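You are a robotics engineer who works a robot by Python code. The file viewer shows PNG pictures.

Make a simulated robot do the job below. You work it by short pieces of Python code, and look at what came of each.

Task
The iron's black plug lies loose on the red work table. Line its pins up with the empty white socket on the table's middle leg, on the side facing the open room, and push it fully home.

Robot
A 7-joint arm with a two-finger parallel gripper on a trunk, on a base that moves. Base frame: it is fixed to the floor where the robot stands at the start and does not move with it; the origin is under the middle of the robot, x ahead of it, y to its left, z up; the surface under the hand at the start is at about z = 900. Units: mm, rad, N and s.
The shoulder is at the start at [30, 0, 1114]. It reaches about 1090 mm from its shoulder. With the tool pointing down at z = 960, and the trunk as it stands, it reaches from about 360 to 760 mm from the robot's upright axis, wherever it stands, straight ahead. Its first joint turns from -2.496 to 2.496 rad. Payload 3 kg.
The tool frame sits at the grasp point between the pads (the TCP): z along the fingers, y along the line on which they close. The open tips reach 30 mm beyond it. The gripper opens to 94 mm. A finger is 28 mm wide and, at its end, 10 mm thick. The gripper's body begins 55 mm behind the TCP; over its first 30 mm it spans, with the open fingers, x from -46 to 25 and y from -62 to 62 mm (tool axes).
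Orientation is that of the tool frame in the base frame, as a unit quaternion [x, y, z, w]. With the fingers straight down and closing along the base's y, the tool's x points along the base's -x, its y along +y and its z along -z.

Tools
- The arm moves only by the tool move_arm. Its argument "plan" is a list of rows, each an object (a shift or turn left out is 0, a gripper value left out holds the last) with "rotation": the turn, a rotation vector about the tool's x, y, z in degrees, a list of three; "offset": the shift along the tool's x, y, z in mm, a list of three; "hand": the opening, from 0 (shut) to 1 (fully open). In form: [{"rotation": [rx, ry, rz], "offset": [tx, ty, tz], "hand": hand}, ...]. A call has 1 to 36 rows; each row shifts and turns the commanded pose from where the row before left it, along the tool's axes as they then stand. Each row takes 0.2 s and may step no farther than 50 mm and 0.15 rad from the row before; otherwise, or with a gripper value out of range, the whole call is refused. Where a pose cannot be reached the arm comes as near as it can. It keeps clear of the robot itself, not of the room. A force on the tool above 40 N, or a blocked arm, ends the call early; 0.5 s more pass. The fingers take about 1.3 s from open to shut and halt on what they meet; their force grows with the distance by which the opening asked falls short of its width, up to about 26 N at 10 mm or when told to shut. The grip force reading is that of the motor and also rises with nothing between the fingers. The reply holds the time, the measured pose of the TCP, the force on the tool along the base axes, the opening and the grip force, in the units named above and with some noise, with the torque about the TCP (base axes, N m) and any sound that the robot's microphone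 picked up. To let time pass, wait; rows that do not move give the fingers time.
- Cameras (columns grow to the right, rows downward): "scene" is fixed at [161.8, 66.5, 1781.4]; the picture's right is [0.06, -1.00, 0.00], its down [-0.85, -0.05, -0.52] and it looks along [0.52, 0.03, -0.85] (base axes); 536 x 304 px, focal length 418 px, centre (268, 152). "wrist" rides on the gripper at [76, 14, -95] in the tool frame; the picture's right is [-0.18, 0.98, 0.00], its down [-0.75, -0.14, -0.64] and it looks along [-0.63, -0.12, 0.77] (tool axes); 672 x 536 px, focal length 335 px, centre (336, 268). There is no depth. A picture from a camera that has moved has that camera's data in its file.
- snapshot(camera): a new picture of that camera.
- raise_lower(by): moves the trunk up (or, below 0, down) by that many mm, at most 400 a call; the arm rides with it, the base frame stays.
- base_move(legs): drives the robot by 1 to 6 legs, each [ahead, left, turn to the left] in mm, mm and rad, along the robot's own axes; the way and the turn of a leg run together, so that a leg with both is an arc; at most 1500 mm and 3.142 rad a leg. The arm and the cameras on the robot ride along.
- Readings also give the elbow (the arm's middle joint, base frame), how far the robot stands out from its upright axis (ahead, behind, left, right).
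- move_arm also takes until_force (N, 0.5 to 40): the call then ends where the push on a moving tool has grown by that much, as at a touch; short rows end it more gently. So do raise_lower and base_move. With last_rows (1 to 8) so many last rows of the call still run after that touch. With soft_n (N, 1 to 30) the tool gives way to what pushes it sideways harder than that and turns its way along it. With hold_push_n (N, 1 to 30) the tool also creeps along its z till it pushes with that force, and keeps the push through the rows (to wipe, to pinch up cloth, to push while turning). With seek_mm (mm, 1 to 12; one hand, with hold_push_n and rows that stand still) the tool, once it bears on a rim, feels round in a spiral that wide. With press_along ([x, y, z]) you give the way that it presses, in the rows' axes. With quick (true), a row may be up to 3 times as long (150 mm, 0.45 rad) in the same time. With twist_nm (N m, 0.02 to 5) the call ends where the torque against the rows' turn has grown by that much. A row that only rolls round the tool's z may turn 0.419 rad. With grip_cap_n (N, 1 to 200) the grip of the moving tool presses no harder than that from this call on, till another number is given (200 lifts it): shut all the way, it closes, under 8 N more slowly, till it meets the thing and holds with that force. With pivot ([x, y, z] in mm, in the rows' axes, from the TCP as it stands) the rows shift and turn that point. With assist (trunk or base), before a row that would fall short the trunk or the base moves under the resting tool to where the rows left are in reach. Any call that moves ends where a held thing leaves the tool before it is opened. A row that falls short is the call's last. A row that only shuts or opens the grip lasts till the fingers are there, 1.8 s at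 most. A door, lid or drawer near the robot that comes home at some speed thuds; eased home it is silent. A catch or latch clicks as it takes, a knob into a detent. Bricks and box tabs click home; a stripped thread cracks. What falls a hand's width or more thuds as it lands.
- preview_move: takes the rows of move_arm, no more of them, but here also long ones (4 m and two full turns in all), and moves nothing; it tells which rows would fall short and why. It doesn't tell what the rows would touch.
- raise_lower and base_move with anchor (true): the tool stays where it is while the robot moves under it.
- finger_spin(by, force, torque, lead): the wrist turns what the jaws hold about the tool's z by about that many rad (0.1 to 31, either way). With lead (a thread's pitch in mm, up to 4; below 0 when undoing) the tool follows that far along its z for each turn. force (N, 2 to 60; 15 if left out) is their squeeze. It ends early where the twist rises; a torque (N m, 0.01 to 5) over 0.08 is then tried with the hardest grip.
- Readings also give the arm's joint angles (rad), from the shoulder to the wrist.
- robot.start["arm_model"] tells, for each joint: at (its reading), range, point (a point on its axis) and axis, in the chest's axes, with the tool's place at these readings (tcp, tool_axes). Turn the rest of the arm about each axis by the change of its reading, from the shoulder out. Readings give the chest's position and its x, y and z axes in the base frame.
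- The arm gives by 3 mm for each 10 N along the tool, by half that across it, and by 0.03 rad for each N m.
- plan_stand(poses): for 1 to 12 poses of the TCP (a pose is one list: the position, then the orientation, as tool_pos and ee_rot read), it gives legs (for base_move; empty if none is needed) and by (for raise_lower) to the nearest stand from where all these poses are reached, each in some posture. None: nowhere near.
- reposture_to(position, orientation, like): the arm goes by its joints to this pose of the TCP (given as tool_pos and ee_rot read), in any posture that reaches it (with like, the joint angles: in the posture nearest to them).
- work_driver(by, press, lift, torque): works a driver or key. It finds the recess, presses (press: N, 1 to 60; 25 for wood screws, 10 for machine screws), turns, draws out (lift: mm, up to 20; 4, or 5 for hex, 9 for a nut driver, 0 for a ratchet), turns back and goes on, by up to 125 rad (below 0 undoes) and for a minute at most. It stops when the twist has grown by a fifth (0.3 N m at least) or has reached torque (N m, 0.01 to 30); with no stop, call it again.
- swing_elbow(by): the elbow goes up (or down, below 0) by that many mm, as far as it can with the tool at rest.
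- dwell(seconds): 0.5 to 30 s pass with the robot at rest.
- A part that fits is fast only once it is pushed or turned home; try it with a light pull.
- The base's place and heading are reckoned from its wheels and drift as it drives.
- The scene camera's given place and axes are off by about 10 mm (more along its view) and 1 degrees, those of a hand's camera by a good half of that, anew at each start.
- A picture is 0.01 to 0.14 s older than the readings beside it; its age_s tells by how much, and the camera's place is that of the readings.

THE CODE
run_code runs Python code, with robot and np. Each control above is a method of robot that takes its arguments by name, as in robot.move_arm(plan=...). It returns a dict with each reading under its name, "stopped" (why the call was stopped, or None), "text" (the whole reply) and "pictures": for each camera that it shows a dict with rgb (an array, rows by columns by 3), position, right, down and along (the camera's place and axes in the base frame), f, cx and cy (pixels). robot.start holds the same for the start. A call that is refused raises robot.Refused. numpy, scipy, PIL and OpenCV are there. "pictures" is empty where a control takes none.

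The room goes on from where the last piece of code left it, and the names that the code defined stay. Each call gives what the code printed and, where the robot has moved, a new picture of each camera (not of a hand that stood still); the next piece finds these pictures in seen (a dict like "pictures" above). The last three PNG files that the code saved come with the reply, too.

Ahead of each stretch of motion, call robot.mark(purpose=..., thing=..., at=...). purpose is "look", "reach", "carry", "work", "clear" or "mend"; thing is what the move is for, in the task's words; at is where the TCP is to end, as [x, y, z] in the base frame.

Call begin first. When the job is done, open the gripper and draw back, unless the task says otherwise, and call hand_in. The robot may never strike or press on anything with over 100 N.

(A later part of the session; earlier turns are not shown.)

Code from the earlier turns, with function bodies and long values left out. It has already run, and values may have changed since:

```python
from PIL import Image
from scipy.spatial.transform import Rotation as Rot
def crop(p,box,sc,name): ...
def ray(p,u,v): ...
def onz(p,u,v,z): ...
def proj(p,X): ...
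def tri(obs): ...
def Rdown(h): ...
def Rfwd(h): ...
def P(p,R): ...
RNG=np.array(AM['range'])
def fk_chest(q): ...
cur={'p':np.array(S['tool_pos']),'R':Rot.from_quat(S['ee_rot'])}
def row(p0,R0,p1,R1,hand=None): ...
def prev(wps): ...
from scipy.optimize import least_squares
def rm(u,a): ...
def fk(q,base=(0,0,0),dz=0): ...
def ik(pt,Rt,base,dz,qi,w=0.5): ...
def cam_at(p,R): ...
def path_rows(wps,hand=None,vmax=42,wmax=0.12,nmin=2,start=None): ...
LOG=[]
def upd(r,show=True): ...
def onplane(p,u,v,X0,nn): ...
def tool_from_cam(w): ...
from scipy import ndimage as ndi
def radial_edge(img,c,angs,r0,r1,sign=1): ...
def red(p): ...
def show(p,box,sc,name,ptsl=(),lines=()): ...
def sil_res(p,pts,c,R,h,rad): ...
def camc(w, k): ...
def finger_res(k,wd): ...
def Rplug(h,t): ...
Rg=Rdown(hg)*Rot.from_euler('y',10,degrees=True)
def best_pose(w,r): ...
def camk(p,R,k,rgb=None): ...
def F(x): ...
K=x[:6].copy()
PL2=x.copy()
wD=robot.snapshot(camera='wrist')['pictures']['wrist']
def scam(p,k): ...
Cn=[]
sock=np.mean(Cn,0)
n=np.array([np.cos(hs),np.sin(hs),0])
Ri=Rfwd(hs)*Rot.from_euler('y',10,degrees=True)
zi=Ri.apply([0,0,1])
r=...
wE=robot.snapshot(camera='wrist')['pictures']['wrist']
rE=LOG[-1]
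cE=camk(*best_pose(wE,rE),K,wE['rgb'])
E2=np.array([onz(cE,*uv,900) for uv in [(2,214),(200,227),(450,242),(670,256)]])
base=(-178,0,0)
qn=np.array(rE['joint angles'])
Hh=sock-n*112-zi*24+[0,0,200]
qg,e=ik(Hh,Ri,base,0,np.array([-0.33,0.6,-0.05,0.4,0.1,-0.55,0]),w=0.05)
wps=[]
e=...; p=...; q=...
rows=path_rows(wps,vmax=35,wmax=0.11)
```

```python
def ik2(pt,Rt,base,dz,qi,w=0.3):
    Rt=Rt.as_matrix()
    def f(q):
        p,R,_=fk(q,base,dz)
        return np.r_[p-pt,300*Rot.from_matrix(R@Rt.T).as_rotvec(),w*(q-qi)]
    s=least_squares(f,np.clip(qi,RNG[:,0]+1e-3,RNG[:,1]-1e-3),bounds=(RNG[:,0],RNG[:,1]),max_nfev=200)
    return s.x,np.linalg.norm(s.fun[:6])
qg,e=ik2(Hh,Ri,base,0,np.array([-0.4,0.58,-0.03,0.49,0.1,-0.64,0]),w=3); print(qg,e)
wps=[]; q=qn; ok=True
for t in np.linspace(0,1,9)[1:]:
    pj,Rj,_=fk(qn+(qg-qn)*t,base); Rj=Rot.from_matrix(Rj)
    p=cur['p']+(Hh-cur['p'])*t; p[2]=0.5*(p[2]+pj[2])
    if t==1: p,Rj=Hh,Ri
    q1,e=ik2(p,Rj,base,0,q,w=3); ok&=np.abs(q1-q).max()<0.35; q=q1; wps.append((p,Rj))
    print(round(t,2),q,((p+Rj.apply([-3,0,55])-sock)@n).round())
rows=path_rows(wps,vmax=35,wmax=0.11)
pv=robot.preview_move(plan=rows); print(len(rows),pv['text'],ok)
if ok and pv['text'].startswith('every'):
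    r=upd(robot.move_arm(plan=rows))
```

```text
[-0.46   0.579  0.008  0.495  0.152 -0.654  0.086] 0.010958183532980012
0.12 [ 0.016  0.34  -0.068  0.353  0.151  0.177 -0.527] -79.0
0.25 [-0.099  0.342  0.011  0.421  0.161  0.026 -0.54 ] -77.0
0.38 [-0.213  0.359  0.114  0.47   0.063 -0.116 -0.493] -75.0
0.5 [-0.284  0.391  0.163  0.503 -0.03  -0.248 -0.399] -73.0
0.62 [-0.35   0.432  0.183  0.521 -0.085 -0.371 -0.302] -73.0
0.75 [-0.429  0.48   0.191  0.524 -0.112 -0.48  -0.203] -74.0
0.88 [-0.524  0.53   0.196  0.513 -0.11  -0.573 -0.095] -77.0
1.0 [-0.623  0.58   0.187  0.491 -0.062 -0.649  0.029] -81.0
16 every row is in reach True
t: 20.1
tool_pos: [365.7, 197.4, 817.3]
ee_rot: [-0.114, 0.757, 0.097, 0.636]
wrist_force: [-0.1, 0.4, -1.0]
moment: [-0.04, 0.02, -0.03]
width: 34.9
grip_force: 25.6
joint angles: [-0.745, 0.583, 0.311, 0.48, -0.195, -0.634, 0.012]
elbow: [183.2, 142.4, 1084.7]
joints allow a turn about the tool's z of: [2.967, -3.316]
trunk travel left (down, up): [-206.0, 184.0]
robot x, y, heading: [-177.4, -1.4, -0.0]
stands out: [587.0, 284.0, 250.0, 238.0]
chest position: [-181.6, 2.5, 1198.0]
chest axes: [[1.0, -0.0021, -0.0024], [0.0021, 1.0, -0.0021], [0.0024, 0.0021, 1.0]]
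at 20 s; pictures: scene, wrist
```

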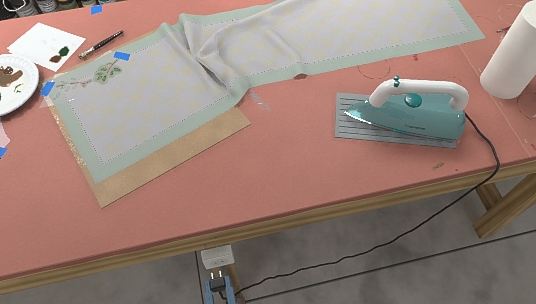

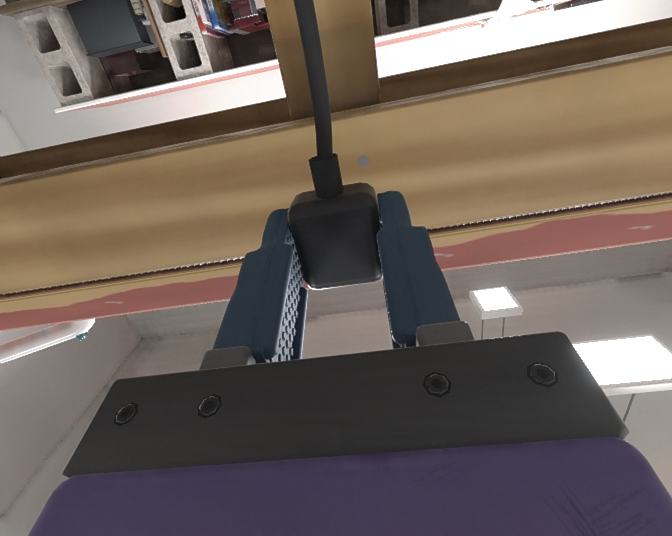

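```python
sF=seen['scene']; wF=seen['wrist']; rF=LOG[-1]
crop(sF,(190,240,254,304),14,'b.png')
r=upd(robot.raise_lower(by=-200)); rG=r
wG=robot.snapshot(camera='wrist')['pictures']['wrist']
cG=camk(*best_pose(wG,rG),K,wG['rgb'])
show(cG,(230,0,450,300),4,'a.png',[proj(cG,np.array(Cn)),proj(cG,sock)])
```

```text
t: 23.1
tool_pos: [365.2, 198.1, 615.9]
ee_rot: [-0.114, 0.756, 0.097, 0.637]
wrist_force: [-1.1, -0.6, -1.2]
moment: [-0.04, 0.03, 0.0]
width: 34.9
grip_force: 25.9
joint angles: [-0.761, 0.583, 0.321, 0.476, -0.202, -0.632, 0.014]
elbow: [185.6, 143.2, 881.9]
trunk travel left (down, up): [-6.0, 384.0]
robot x, y, heading: [-177.4, -1.4, -0.0]
stands out: [587.0, 284.0, 250.0, 238.0]
chest position: [-182.2, 2.6, 999.7]
chest axes: [[1.0, -0.0021, -0.0024], [0.0021, 1.0, -0.0022], [0.0024, 0.0022, 1.0]]
at 23 s; pictures: scene, wrist, b.png, a.png
```

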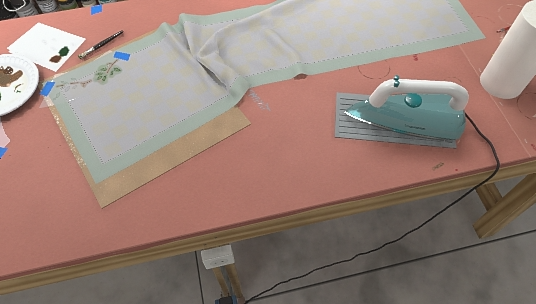

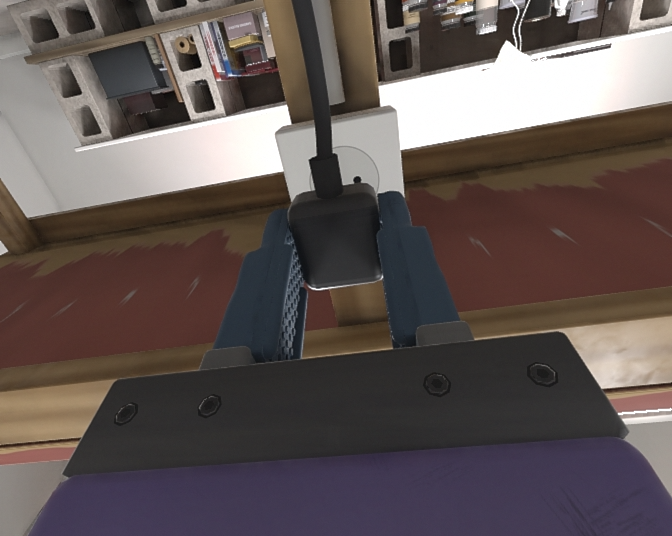

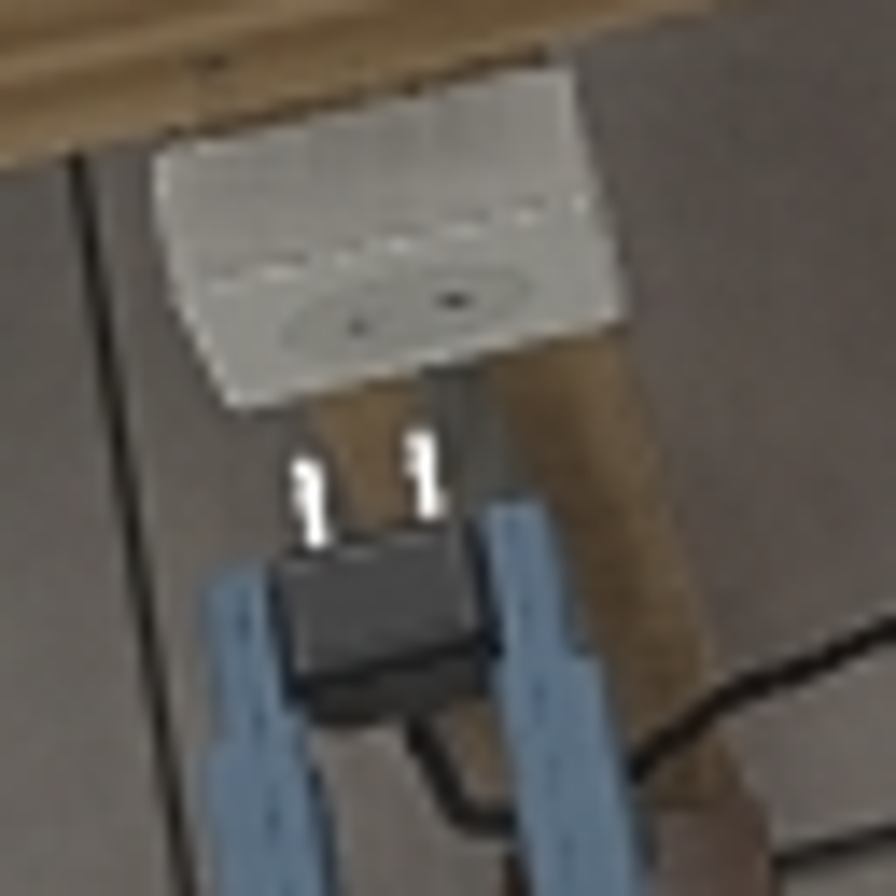

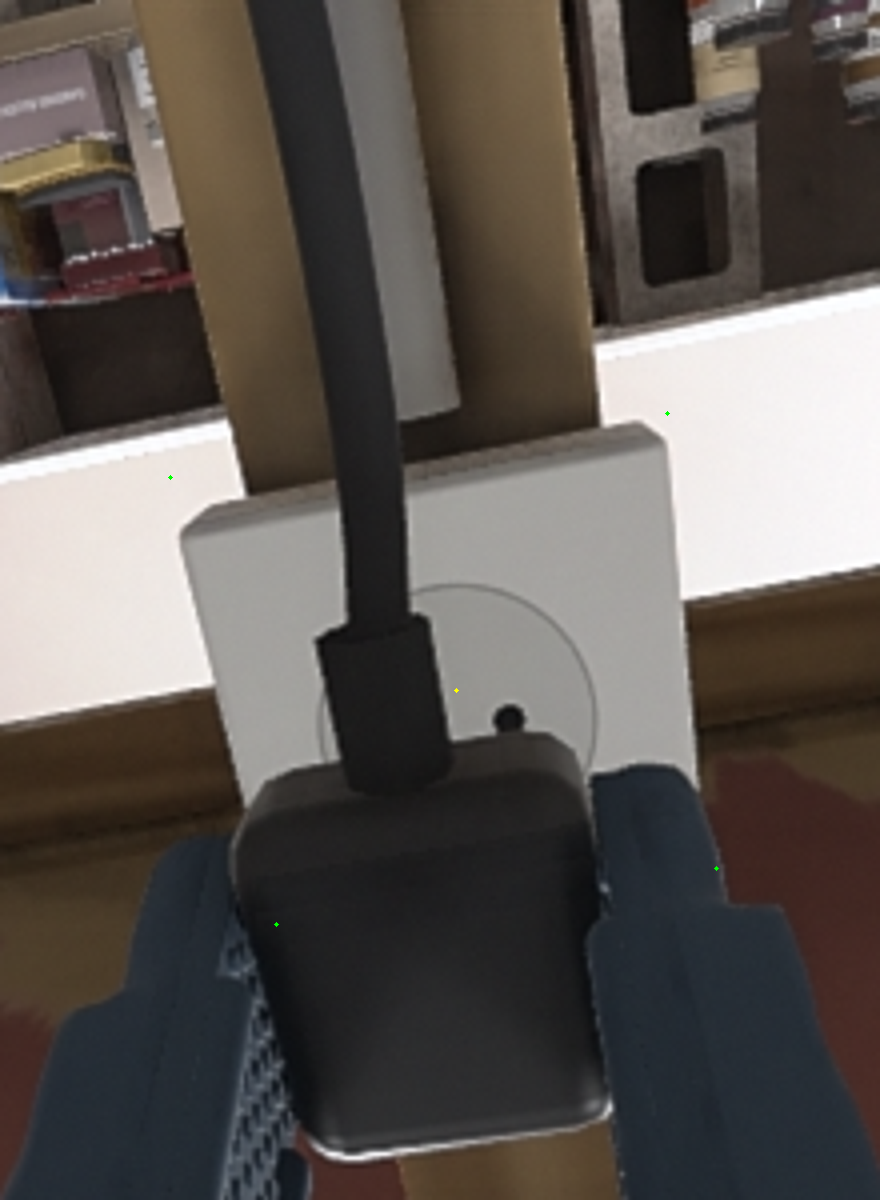

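```python
ims=[robot.snapshot(camera='wrist')['pictures']['wrist'] for _ in range(5)]
print([i['position'] for i in ims])
wGm=dict(ims[-1]); wGm['rgb']=np.mean([i['rgb'].astype(float) for i in ims],0)
def gray(p): return np.asarray(p['rgb'],float).mean(2)
def refine(img,pts,nrm,w=2.5,mode='edge'):
    out=[]
    for p_,n_ in zip(pts,nrm):
        t=np.arange(-w-3,w+3,0.05); v=ndi.map_coordinates(img,[p_[1]+t*n_[1]-0.5,p_[0]+t*n_[0]-0.5],order=3)
        g=np.abs(ndi.gaussian_filter1d(v,10,order=1)) if mode=='edge' else ndi.gaussian_filter1d(v,12,order=2)
        g[np.abs(t)>w]=-1e9; out.append(np.array(p_)+t[np.argmax(g)]*np.array(n_))
    return np.array(out)
def line_pts(img,a,b,N,w=2.0):
    a=np.array(a,float);b=np.array(b,float); d=(b-a)/np.linalg.norm(b-a)
    return refine(img,np.linspace(a,b,N),[(-d[1],d[0])]*N,w)
def blob(img,c,r=6):
    ys,xs=np.mgrid[int(c[1])-r:int(c[1])+r+1,int(c[0])-r:int(c[0])+r+1]; v=img[ys,xs]; m=(np.hypot(xs+.5-c[0],ys+.5-c[1])<r-1)
    w=np.clip(np.percentile(v[m],75)-v-12,0,None)*m; return np.array([(w*(xs+.5)).sum(),(w*(ys+.5)).sum()])/w.sum()
g=lambda u,v:np.array([230+u/4,v/4]); e_=lambda u,v:np.array([425+u/11,115+v/11])
gG=gray(wGm); gE=gray(wE)
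boxG=np.r_[line_pts(gG,g(184,555),g(211,670),5),line_pts(gG,g(219,700),g(241,795),5),line_pts(gG,g(668,460),g(682,585),5),line_pts(gG,g(685,615),g(697,750),5)]
an=np.radians(list(range(-102,15,8))+[172,178,184,190]); nr=np.c_[np.cos(an),np.sin(an)]
ringG=refine(gG,g(458,723)+nr*34.6,nr,2.5,'ridge')
an=np.radians(range(-200,21,20)); hp=radial_edge(gG,g(509,719),an,1,7)
hG=least_squares(lambda c:np.linalg.norm(hp-c[:2],axis=1)-c[2],[*g(509,719),4]).x; print(hG)
hE=[blob(gE,e_(626,334),5),blob(gE,e_(487,324),5)]
boxE=np.r_[line_pts(gE,e_(240,217),e_(720,252),7),line_pts(gE,e_(775,280),e_(945,445),5),line_pts(gE,e_(955,520),e_(895,660),4),line_pts(gE,e_(172,255),e_(137,370),4),line_pts(gE,e_(145,440),e_(255,620),5),line_pts(gE,e_(300,648),e_(780,683),6)]
ringE=np.array([e_(*a) for a in [(365,300),(460,262),(600,281),(750,370),(660,406),(500,381)]])
plugG=np.r_[line_pts(gG,g(460,741),g(530,732),4),line_pts(gG,g(292,772),g(335,764),3),line_pts(gG,g(565,741),g(572,749),2),line_pts(gG,g(576,758),g(587,780),2),line_pts(gG,g(262,787),g(250,803),2),line_pts(gG,g(410,1157),g(575,1131),5,1.0)]
show(wGm,(265,90,425,300),5,'a.png',[boxG,ringG,hG[:2],plugG]); show(wE,(425,115,525,195),10,'b.png',[boxE,ringE,hE])
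im=np.hstack([np.clip(wD['rgb'][140:300,270:410].astype(float)*1.6,0,255),np.clip(wGm['rgb'][140:300,270:410]*2.5,0,255)]).astype(np.uint8)
Image.fromarray(im).resize((1400,800),Image.BICUBIC).save('c.png')
```

```text
[array([259.4, 180.1, 557.2]), array([259.4, 180.1, 557.2]), array([259.4, 180.1, 557.2]), array([259.4, 180.1, 557.2]), array([259.4, 180.1, 557.2])]
[357.329 180.148   3.878]
at 23 s; pictures: a.png, b.png, c.png
```

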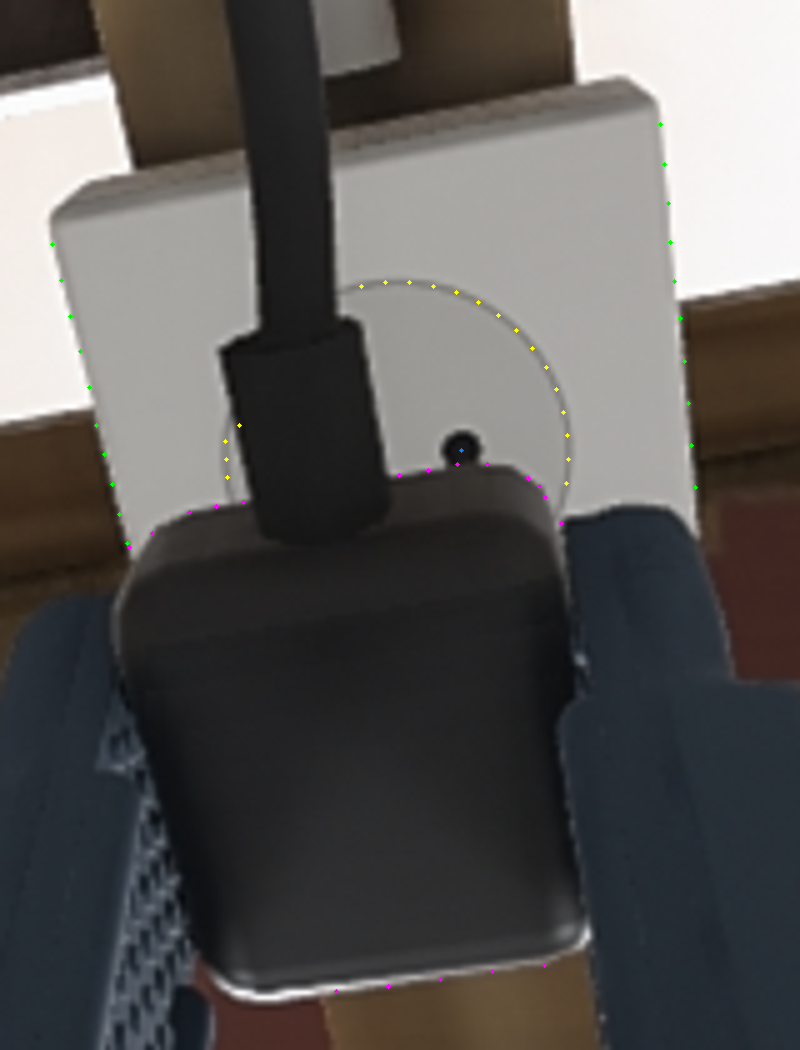

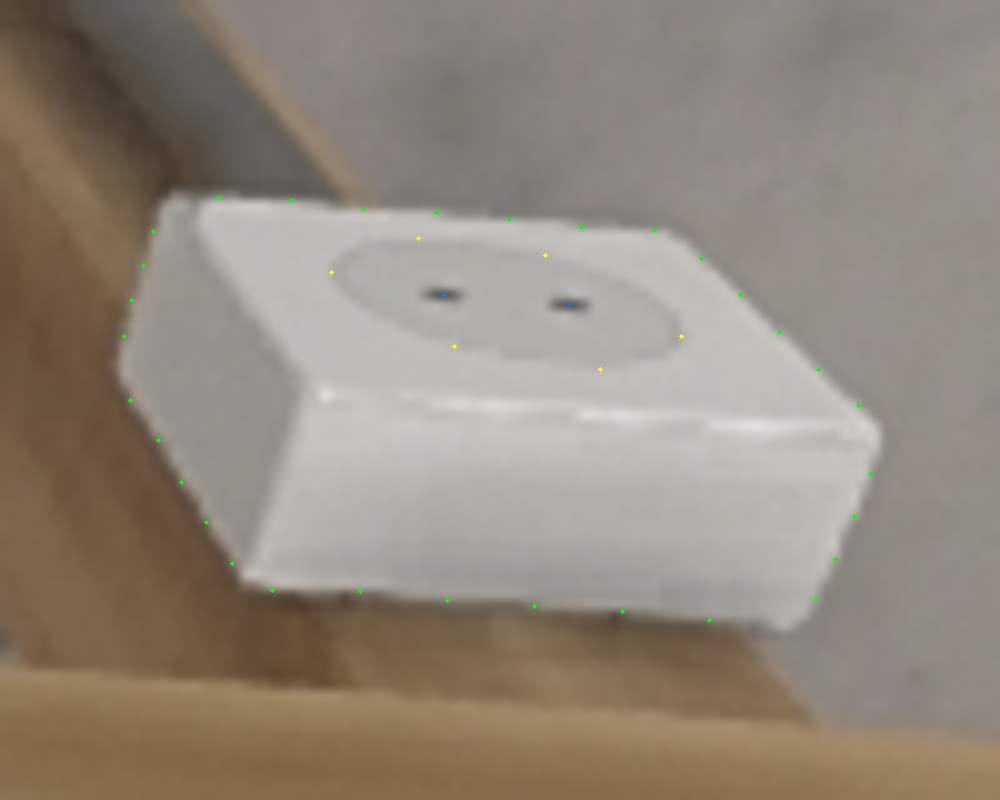

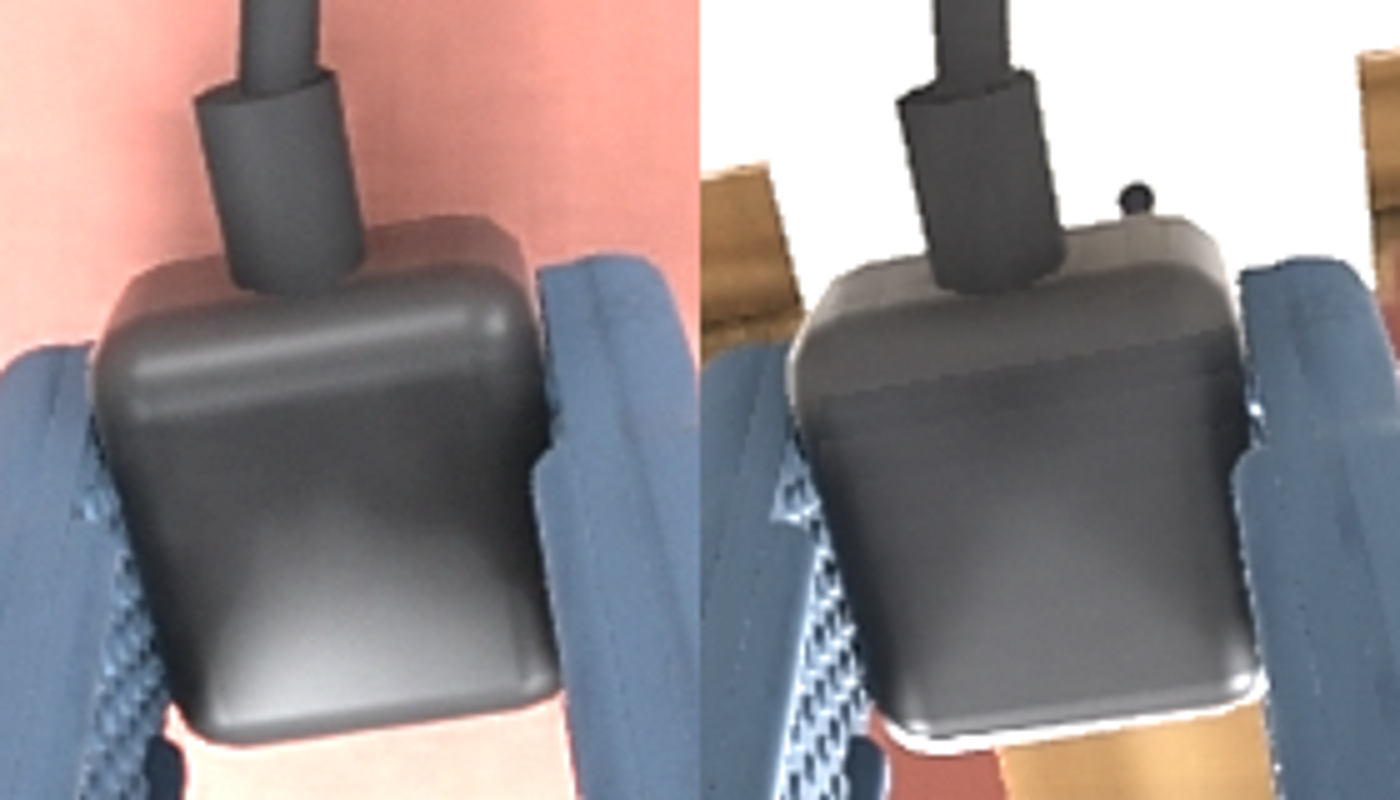

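```python
poseD=best_pose(wD,LOG[3]); poseE=best_pose(wE,rE); poseG=best_pose(wGm,rG); poseF=best_pose(wF,rF)
gF=gray(wF)
linF=line_pts(gF,(20,179),(660,55),14,4.0)   # apron's lower edge
linE=line_pts(red(wE),(5,214),(668,256),14,2.5)
linG=line_pts(gG,(85,150),(665,28),14,4.0)
sD=np.r_[np.array([(530,276),(600,265),(640,267),(672,300),(355,304),(315,313),(280,330),(258,365)])/5+[240,130],line_pts(red(wD),(322,289),(376,281),6,2.0),radial_edge(red(wD),(338,236),np.radians([112,116,120,124]),45,62)]
ringG2=np.delete(ringG,-1,0)
def pert(pose,d): return pose[0]+d[:3],pose[1]*Rot.from_rotvec(d[3:],degrees=True)
def sock_res(cm,Sx,Rs_,y,box,ring,holes,sg):
    nn=Rs_.apply([1,0,0]); r=[sil_res(cm,box,Sx+nn*(y[0]+0.5),Rs_,[y[0],y[1],y[1]],2.5)/sg]
    r.append(np.array([np.linalg.norm(onplane(cm,*u,Sx,nn)-Sx)-y[2] for u in ring])/(sg if sg<0.5 else 3*sg))
    for h_,s_ in holes: r.append((proj(cm,Sx+Rs_.apply([0,s_*y[3],0]))-h_)/0.25)
    return r
def line_dir(cm,pts,d):
    D=np.array([ray(cm,*u)[1] for u in pts]); w=np.ones(len(D))
    for _ in range(20):
        m=np.linalg.svd(D*w[:,None])[2][2]; w=1/np.sqrt(1+((D@m)*335/0.4)**2)
    return np.degrees(m@d*np.sign(m@cm['down']))
def F2(x):
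    k=x[:6]; r=[F(x[:40])]
    dD,dE,dG=x[40:46],x[46:52],x[52:58]
    for d in(dD,dE,dG): r+=[d[:3]/0.9,d[3:]/0.2]
    r.append(sil_res(camk(*pert(poseD,dD),k),sD,x[6:9],Rplug(x[9],x[10]),x[11:14],x[14])/0.2)
    Sx=x[58:61]; Rs_=Rot.from_euler('z',x[61],degrees=True); y=x[62:66]
    cE=camk(*pert(poseE,dE),k); cG=camk(*pert(poseG,dG),k)
    r+=sock_res(cE,Sx,Rs_,y,boxE,ringE,[(hE[0],1),(hE[1],-1)],0.7)
    r+=sock_res(cG,Sx,Rs_,y,boxG,ringG2,[(hG[:2],1)],0.25)
    r.append([line_dir(cE,linE,Rs_.apply([0,1,0]))/0.15])
    return np.concatenate(r)
s=least_squares(F2,np.r_[PL2,np.zeros(18),sock+[0,0,7],17.2,18,41,24,9.5],loss='soft_l1',max_nfev=25,x_scale='jac'); x=s.x
print(x[:16],x[40:58].reshape(3,6),x[58:],np.sqrt(np.mean(s.fun**2)),sep='\n')
def derived(x):
    pD,RD=pert(poseD,x[40:46]); Rp=Rplug(x[9],x[10]); tip=RD.inv().apply(x[6:9]+Rp.apply([0,0,-x[13]-19])-pD)
    pG,RG=pert(poseG,x[52:58]); Rs_=Rot.from_euler('z',x[61],degrees=True)
    return np.r_[tip,Rs_.inv().apply(pG+RG.apply(tip)-x[58:61]),np.degrees(Rs_.inv().apply((RG*RD.inv()*Rp).apply([0,0,-1]))[1:]),np.degrees((RG*RD.inv()*Rp).apply([0,1,0])[2])]
dv=derived(x); J=np.array([(derived(x+1e-3*np.eye(len(x))[i])-dv)/1e-3 for i in range(len(x))]).T
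print(dv,np.sqrt(np.diag(J@np.linalg.inv(s.jac.T@s.jac)@J.T)),sep='\n')
yd=Rot.from_euler('z',x[61],degrees=True).apply([0,1,0])
print(line_dir(camk(*poseF,x[:6]),linF,yd),line_dir(camk(*pert(poseG,x[52:58]),x[:6]),linG,yd))
X2=x.copy()
```

```text
[  3.258  -0.489   1.319   0.149   0.096   0.044 700.886  -0.107 928.339
  36.555  -0.404  19.501  17.509  11.61    5.619  13.42 ]
[[-0.064  0.244  0.082 -0.024 -0.009  0.027]
 [ 0.215  0.24   0.009 -0.044 -0.083  0.026]
 [-0.215 -0.24  -0.009  0.029  0.072  0.012]]
[492.261 236.605 619.673  17.171  14.655  41.741  24.589   9.429]
0.8970813032391352
[ -5.12   -0.049  52.671 -80.178   0.562  -7.762   0.164   0.512   0.131]
[0.871 0.275 1.235 1.697 0.649 0.856 0.383 0.904 0.312]
-0.5714332033438602 -0.10761048749731857
at 23 s; pictures: none, as the robot has not moved
```

```python
K=X2[:6]; sock=X2[58:61].copy(); Rsock=Rot.from_euler('z',X2[61],degrees=True); n=Rsock.apply([1,0,0]); TIP=dv[:3].copy()
pD,RD=pert(poseD,X2[40:46]); RPT=RD.inv()*Rplug(X2[9],X2[10]); CPT=RD.inv().apply(X2[6:9]-pD)
pG,RG=pert(poseG,X2[52:58])
tgt=pG+Rsock.apply([68,-0.56,7.76])
robot.mark(purpose='carry',thing="iron's black plug",at=[float(a) for a in tgt])
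rows=path_rows([(tgt,RG)],vmax=16,start=(pG,RG))
print(len(rows),robot.preview_move(plan=rows+[row(tgt,RG,tgt+n*40,RG)])['text'])
r=upd(robot.move_arm(plan=rows)); rH=r
def snap(N=4):
    ims=[robot.snapshot(camera='wrist')['pictures']['wrist'] for _ in range(N)]
    w=dict(ims[-1]); w['rgb']=np.mean([i['rgb'].astype(float) for i in ims],0); return w
wH=snap(); poseH=best_pose(wH,rH); cH=camk(*poseH,K,wH['rgb'])
print('tip rel',Rsock.inv().apply(poseH[0]+poseH[1].apply(TIP)-sock))
def sockpts():
    a=np.radians(np.arange(0,360,10)); t=np.linspace(-41.7,41.7,15); o=np.ones(15)*41.7; z=np.ones(15)*2.5
    return sock+Rsock.apply(np.r_[np.c_[0*a,24.6*np.cos(a),24.6*np.sin(a)],np.c_[z,t,o],np.c_[z,t,-o],np.c_[z,o,t],np.c_[z,-o,t]])
show(cH,(220,90,460,340),4,'a.png',[proj(cH,sockpts())])
sH=robot.snapshot(camera='scene')['pictures']['scene']; crop(sH,(190,240,254,304),14,'b.png')
```

```text
7 every row is in reach
t: 24.9
tool_pos: [431.2, 219.3, 623.8]
ee_rot: [-0.114, 0.756, 0.097, 0.637]
wrist_force: [0.3, -0.3, -0.5]
moment: [-0.04, 0.03, -0.02]
width: 34.9
grip_force: 26.5
joint angles: [-0.771, 0.579, 0.3, 0.415, -0.14, -0.548, 0.065]
elbow: [202.7, 161.6, 894.3]
joints allow a turn about the tool's z of: [2.967, -3.316]
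trunk travel left (down, up): [-6.0, 384.0]
robot x, y, heading: [-177.4, -1.4, -0.0]
stands out: [654.0, 284.0, 257.0, 238.0]
chest position: [-182.0, 2.7, 999.6]
chest axes: [[1.0, -0.0021, -0.0026], [0.0021, 1.0, -0.0023], [0.0026, 0.0023, 1.0]]
tip rel [-10.048   0.648   0.223]
at 25 s; pictures: scene, wrist, a.png, b.png
```

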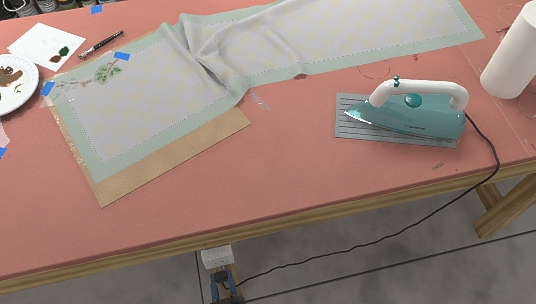

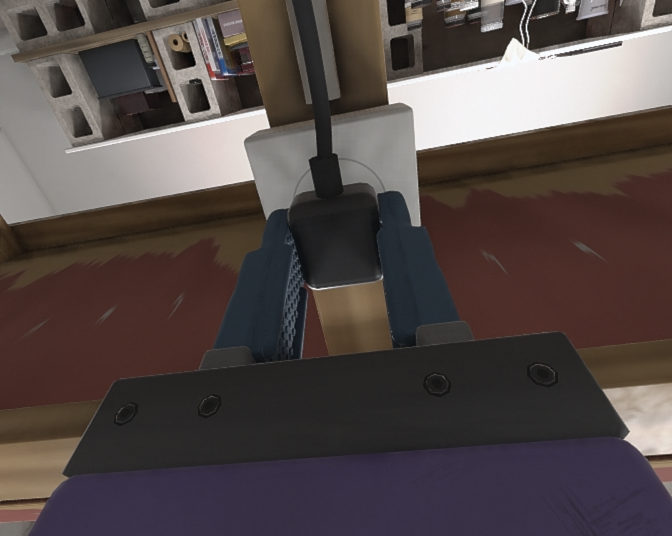

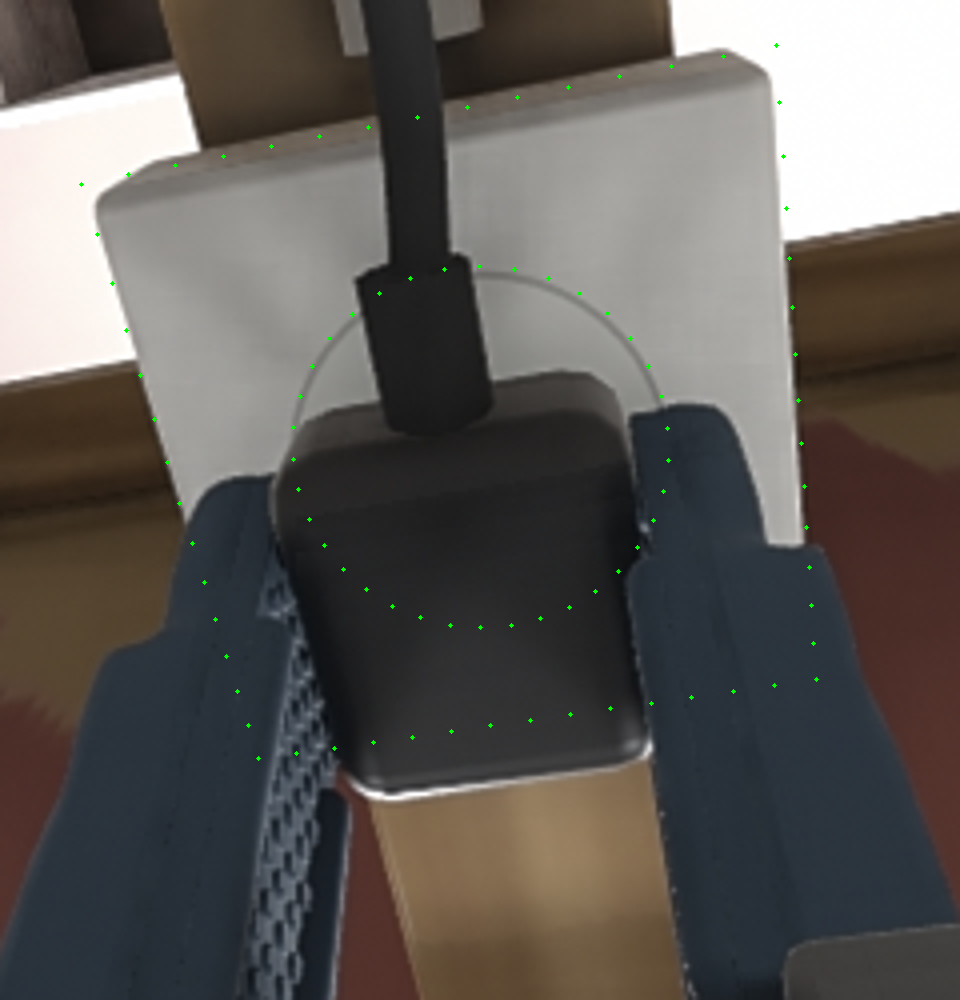

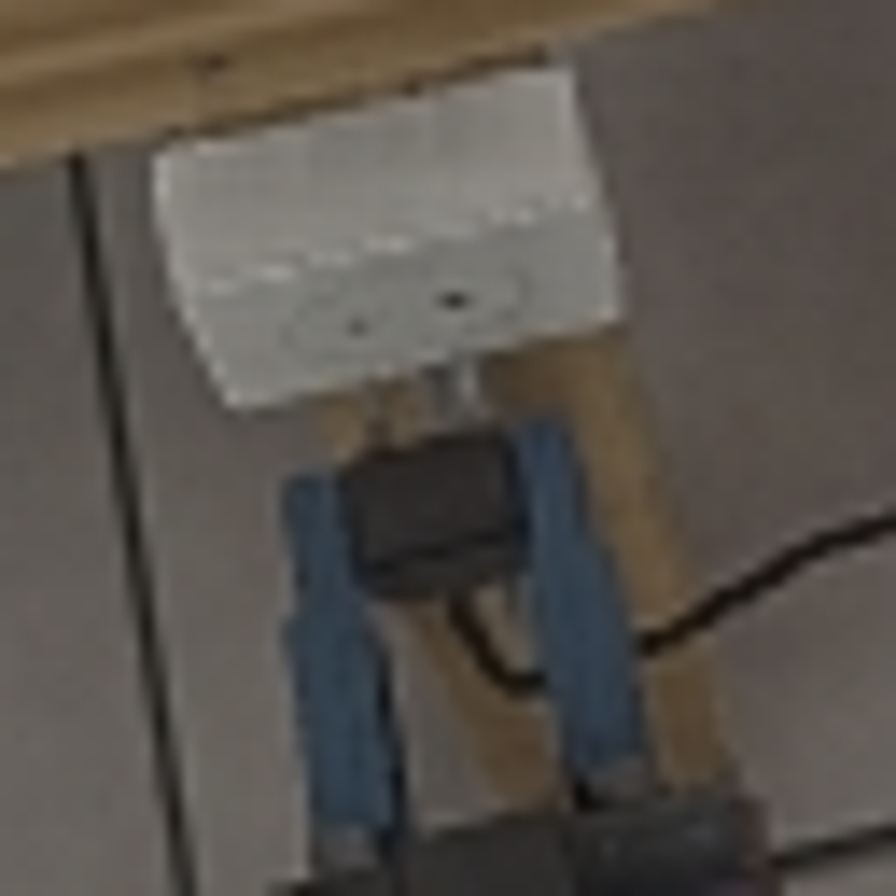

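```python
gH=gray(wH); h_=lambda u,v:np.array([220+u/4,90+v/4])
boxH=np.r_[line_pts(gH,h_(103,235),h_(133,345),5),line_pts(gH,h_(142,380),h_(180,505),5),line_pts(gH,h_(772,100),h_(783,225),5),line_pts(gH,h_(787,260),h_(804,530),7)]
a=np.radians(np.arange(0,360,6)); rp=proj(cH,sock+Rsock.apply(np.c_[0*a,24.5*np.cos(a),24.5*np.sin(a)])); cc=proj(cH,sock)
m=((rp[:,0]>h_(485,0)[0])&(rp[:,1]<h_(0,395)[1]))|((rp[:,0]<h_(348,0)[0])&(rp[:,1]<h_(0,415)[1]))
nr=rp[m]-cc; nr/=np.linalg.norm(nr,axis=1)[:,None]; ringH=refine(gH,rp[m],nr,2.5,'ridge')
def sock_res(cm,Sx,Rs_,y,box,ring,holes,sg):
    nn=Rs_.apply([1,0,0]); r=[sil_res(cm,box,Sx+nn*(y[0]+0.5),Rs_,[y[0],y[1],y[4]],2.5)/sg]
    r.append(np.array([np.linalg.norm(onplane(cm,*u,Sx,nn)-Sx)-y[2] for u in ring])/(sg if sg<0.5 else 3*sg))
    for h,s_ in holes: r.append((proj(cm,Sx+Rs_.apply([0,s_*y[3],0]))-h)/0.25)
    return r
def F3(x):
    k=x[:6]; r=[F(x[:40])]
    dD,dE,dG,dH=x[40:46],x[46:52],x[52:58],x[67:73]
    for d in(dD,dE,dG,dH): r+=[d[:3]/0.9,d[3:]/0.2]
    r.append(sil_res(camk(*pert(poseD,dD),k),sD,x[6:9],Rplug(x[9],x[10]),x[11:14],x[14])/0.2)
    Sx=x[58:61]; Rs_=Rot.from_euler('z',x[61],degrees=True); y=x[62:67]
    cE=camk(*pert(poseE,dE),k); cG=camk(*pert(poseG,dG),k); cH=camk(*pert(poseH,dH),k)
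    r+=sock_res(cE,Sx,Rs_,y,boxE,ringE,[(hE[0],1),(hE[1],-1)],0.7)
    r+=sock_res(cG,Sx,Rs_,y,boxG,ringG2,[(hG[:2],1)],0.25)
    r+=sock_res(cH,Sx,Rs_,y,boxH,ringH,[],0.2)
    r.append([line_dir(cE,linE,Rs_.apply([0,1,0]))/0.15,(y[3]-9.5)/0.1])
    return np.concatenate(r)
s=least_squares(F3,np.r_[X2,38,np.zeros(6)],loss='soft_l1',max_nfev=25,x_scale='jac'); x=s.x; X3=x.copy()
print(x[:16],x[40:58].reshape(3,6),x[58:],np.sqrt(np.mean(s.fun**2)),sep='\n')
def derived(x):
    pD,RD=pert(poseD,x[40:46]); Rp=Rplug(x[9],x[10]); tip=RD.inv().apply(x[6:9]+Rp.apply([0,0,-x[13]-19])-pD)
    pG,RG=pert(poseH,x[67:73]); Rs_=Rot.from_euler('z',x[61],degrees=True)
    return np.r_[tip,Rs_.inv().apply(pG+RG.apply(tip)-x[58:61]),np.degrees(Rs_.inv().apply((RG*RD.inv()*Rp).apply([0,0,-1]))[1:]),np.degrees((RG*RD.inv()*Rp).apply([0,1,0])[2])]
dv=derived(x); J=np.array([(derived(x+1e-3*np.eye(len(x))[i])-dv)/1e-3 for i in range(len(x))]).T
print(dv,np.sqrt(np.diag(J@np.linalg.inv(s.jac.T@s.jac)@J.T)),sep='\n')
show(wH,(220,90,460,340),4,'a.png',[boxH,ringH])
```

```text
[  3.19   -0.356   1.234   0.188   0.133   0.072 700.823  -0.152 928.464
  36.544  -0.391  19.493  17.501  11.602   5.619  13.415]
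[[-0.086  0.203  0.096 -0.024 -0.008  0.028]
 [ 0.435  0.276  0.061 -0.043 -0.239  0.029]
 [ 0.203 -0.224  0.409  0.04   0.02   0.005]]
[493.375 236.688 620.348  17.149  14.651  41.844  24.675   9.485  41.285
  -0.78   -0.046  -0.494   0.02    0.204   0.052]
0.865409877535609
[ -5.059  -0.029  52.56  -12.03    1.078  -1.175   0.129   0.392   0.198]
[0.868 0.275 1.236 1.697 0.276 0.769 0.332 0.936 0.3  ]
at 25 s; pictures: a.png
```

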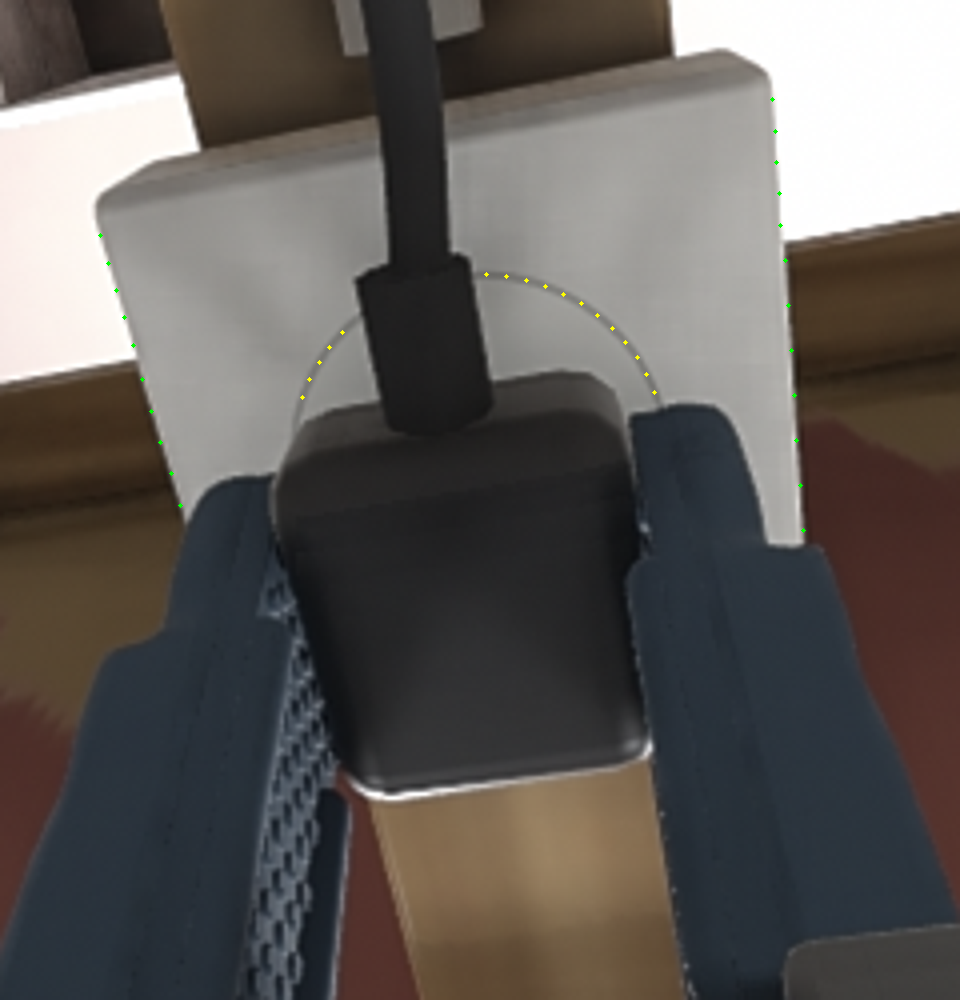

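```python
K=X3[:6]; sock=X3[58:61].copy(); Rsock=Rot.from_euler('z',X3[61],degrees=True); n=Rsock.apply([1,0,0]); TIP=dv[:3].copy()
pH,RH=pert(poseH,X3[67:73])
def off(v): return [float(a) for a in RH.inv().apply(Rsock.apply(v))]
def rep(r):
    R_=Rot.from_quat(r['ee_rot']); print('tip rel',Rsock.inv().apply(np.array(r['tool_pos'])+R_.apply(TIP)-sock),'F',Rsock.inv().apply(r['wrist_force']),'M',Rsock.inv().apply(r['moment']))
home=pH+Rsock.apply([31,-1.08,1.1])
robot.mark(purpose='work',thing="iron's black plug into the white socket",at=[float(a) for a in home])
rows=[{'offset':off([3,-0.6,0.6])},{'offset':off([3.5,-0.48,0.5])}]+[{'offset':off([2.5,0,0])}]+[{'offset':off([1.5,0,0])}]*7
r=upd(robot.move_arm(plan=rows,until_force=6)); rep(r); rI=r
wI=snap(); cI=camk(*best_pose(wI,rI),K,wI['rgb']); show(cI,(220,90,460,340),4,'a.png',[proj(cI,sockpts())])
sI=robot.snapshot(camera='scene')['pictures']['scene']; crop(sI,(190,240,254,304),14,'b.png')
```

```text
t: 27.7
tool_pos: [446.9, 222.6, 624.4]
ee_rot: [-0.116, 0.759, 0.098, 0.634]
wrist_force: [-4.9, 0.7, -1.4]
moment: [-0.03, 0.01, 0.07]
width: 34.9
grip_force: 26.3
joint angles: [-0.764, 0.579, 0.295, 0.401, -0.141, -0.527, 0.073]
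elbow: [212.2, 162.9, 896.6]
joints allow a turn about the tool's z of: [2.967, -3.316]
trunk travel left (down, up): [-6.0, 384.0]
robot x, y, heading: [-177.4, -1.3, -0.0]
stands out: [669.0, 284.0, 260.0, 238.0]
chest position: [-182.3, 2.9, 999.6]
chest axes: [[1.0, -0.002, -0.0024], [0.002, 1.0, -0.0025], [0.0024, 0.0024, 1.0]]
tip rel [ 4.059  0.505 -0.314] F [-4.476  2.114 -1.4  ] M [-0.026  0.018  0.07 ]
at 28 s; pictures: scene, wrist, a.png, b.png
```

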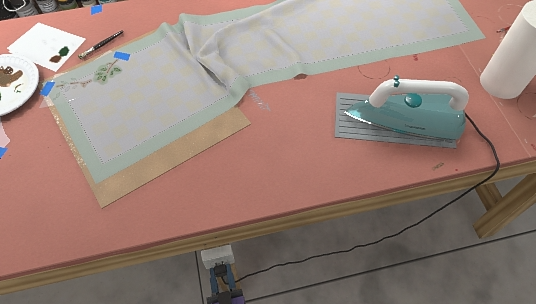

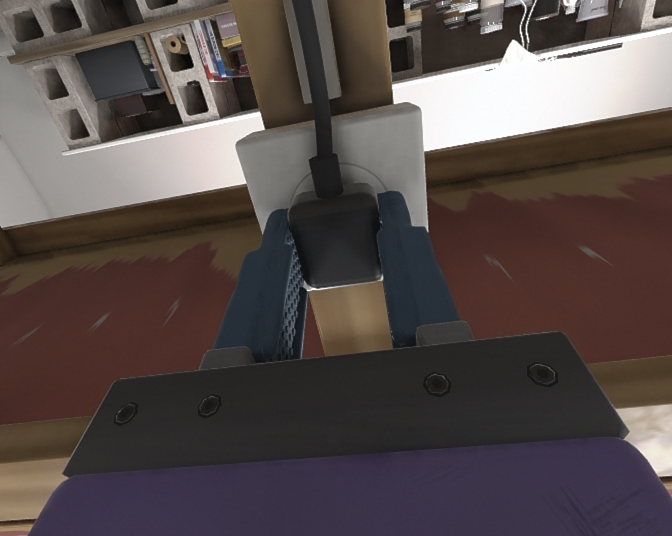

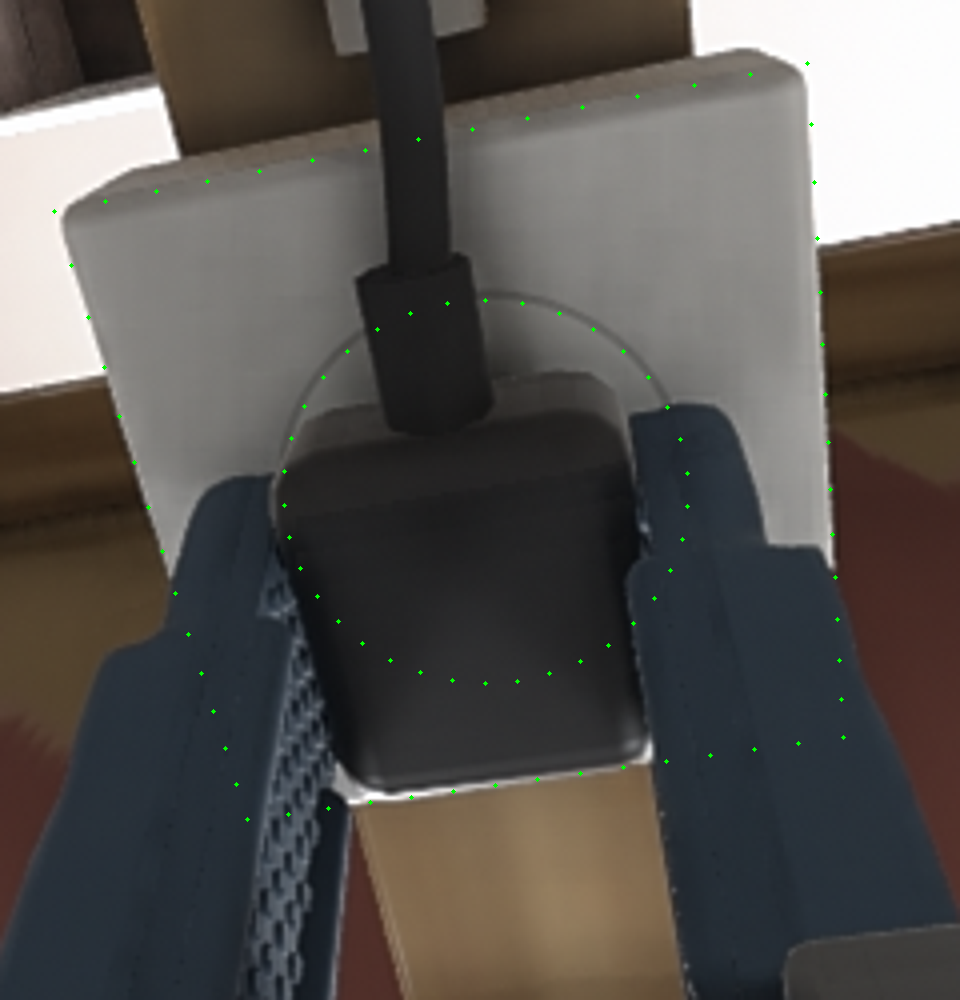

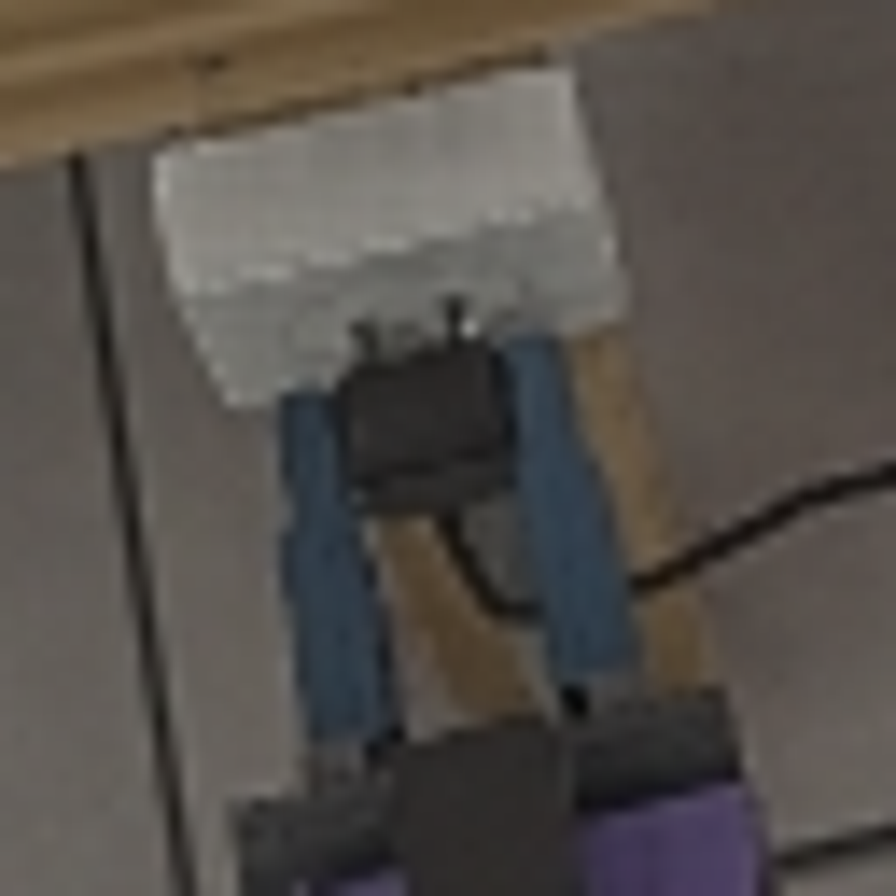

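```python
print(rI['stopped'])
Y=X3[62:67]
def measure(w,r,name='a.png'):
    pose=best_pose(w,r); gi=gray(w); d=np.zeros(6)
    for it in range(2):
        cm=camk(*pert(pose,d),K)
        bx=[]
        for sgn in(1,-1):
            ab=proj(cm,sock+Rsock.apply([[3,sgn*Y[1],-36],[3,sgn*Y[1],-2]])); bx.append(line_pts(gi,ab[0],ab[1],10,3))
        bx=np.concatenate(bx)
        a=np.radians(np.arange(0,360,4)); rp=proj(cm,sock+Rsock.apply(np.c_[0*a,Y[2]*np.cos(a),Y[2]*np.sin(a)])); cc=proj(cm,sock)
        m=((rp[:,0]>345)&(rp[:,1]<187))|((rp[:,0]<307)&(rp[:,1]<192))
        nr=rp[m]-cc; nr/=np.linalg.norm(nr,axis=1)[:,None]; rg=refine(gi,rp[m],nr,3,'ridge')
        s=least_squares(lambda d:np.concatenate([d[:3]/1.5,d[3:]/0.25]+sock_res(camk(*pert(pose,d),K),sock,Rsock,Y,bx,rg,[],0.2)),d,loss='soft_l1'); d=s.x
    p_,R_=pert(pose,d); print('by picture: tip rel',Rsock.inv().apply(p_+R_.apply(TIP)-sock),d)
    show(w,(220,90,460,340),4,name,[bx,rg,plugG]); return p_,R_
pI,RI=measure(wI,rI)
```

```text
None
by picture: tip rel [ 4.102 -0.021 -0.086] [-0.479 -0.104  0.669 -0.063  0.114  0.048]
at 28 s; pictures: a.png
```

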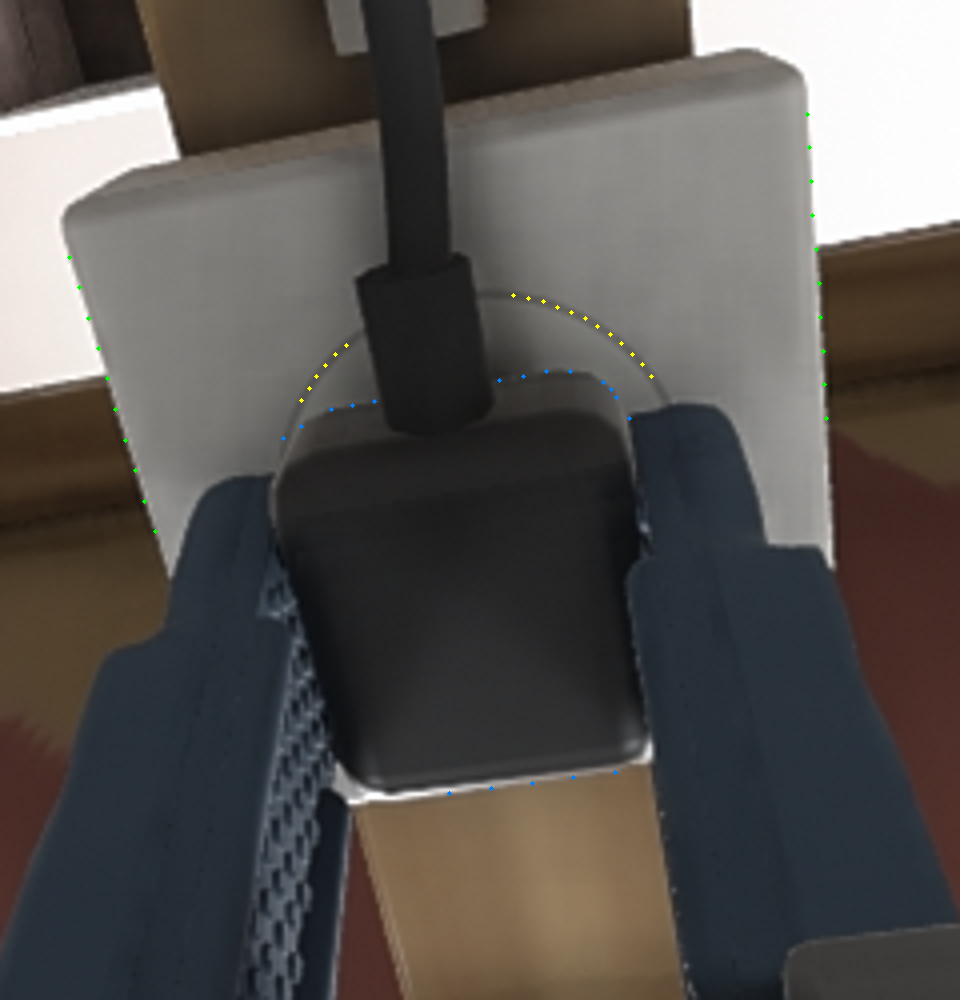

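```python
rows=[{'offset':off([2,0.15,0])}]*2+[{'offset':off([2,0,0])}]*4+[{'offset':off([1.2,0,0])}]*8
r=upd(robot.move_arm(plan=rows,until_force=22)); rep(r); rJ=r; print(r['stopped'])
wJ=snap(); pJ,RJ=measure(wJ,rJ)
sJ=robot.snapshot(camera='scene')['pictures']['scene']; crop(sJ,(190,240,254,304),14,'b.png')
```

```text
t: 31.5
tool_pos: [460.4, 226.0, 623.3]
ee_rot: [-0.115, 0.756, 0.097, 0.637]
wrist_force: [-4.2, 1.3, 0.1]
moment: [-0.01, -0.03, -0.15]
width: 34.9
grip_force: 25.6
joint angles: [-0.766, 0.585, 0.284, 0.386, -0.113, -0.513, 0.087]
elbow: [209.9, 167.3, 891.4]
joints allow a turn about the tool's z of: [2.967, -3.316]
trunk travel left (down, up): [-6.0, 384.0]
robot x, y, heading: [-177.2, -1.3, -0.0]
stands out: [682.0, 284.0, 264.0, 238.0]
chest position: [-182.0, 3.0, 999.6]
chest axes: [[1.0, -0.0021, -0.0024], [0.0021, 1.0, -0.0025], [0.0024, 0.0025, 1.0]]
heard: snap
stopped in row 14: the force on the tool changed by as much as was asked; the commanded pose now lies on the row's line, as far along as the tool got
tip rel [17.996 -0.374 -0.976] F [-3.63   2.481  0.1  ] M [-0.018 -0.026 -0.15 ]
stopped in row 14: the force on the tool changed by as much as was asked; the commanded pose now lies on the row's line, as far along as the tool got
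by picture: tip rel [17.456  0.055 -0.303] [-0.87  -0.142  0.314 -0.063  0.145  0.038]
at 31 s; pictures: scene, wrist, a.png, b.png
```

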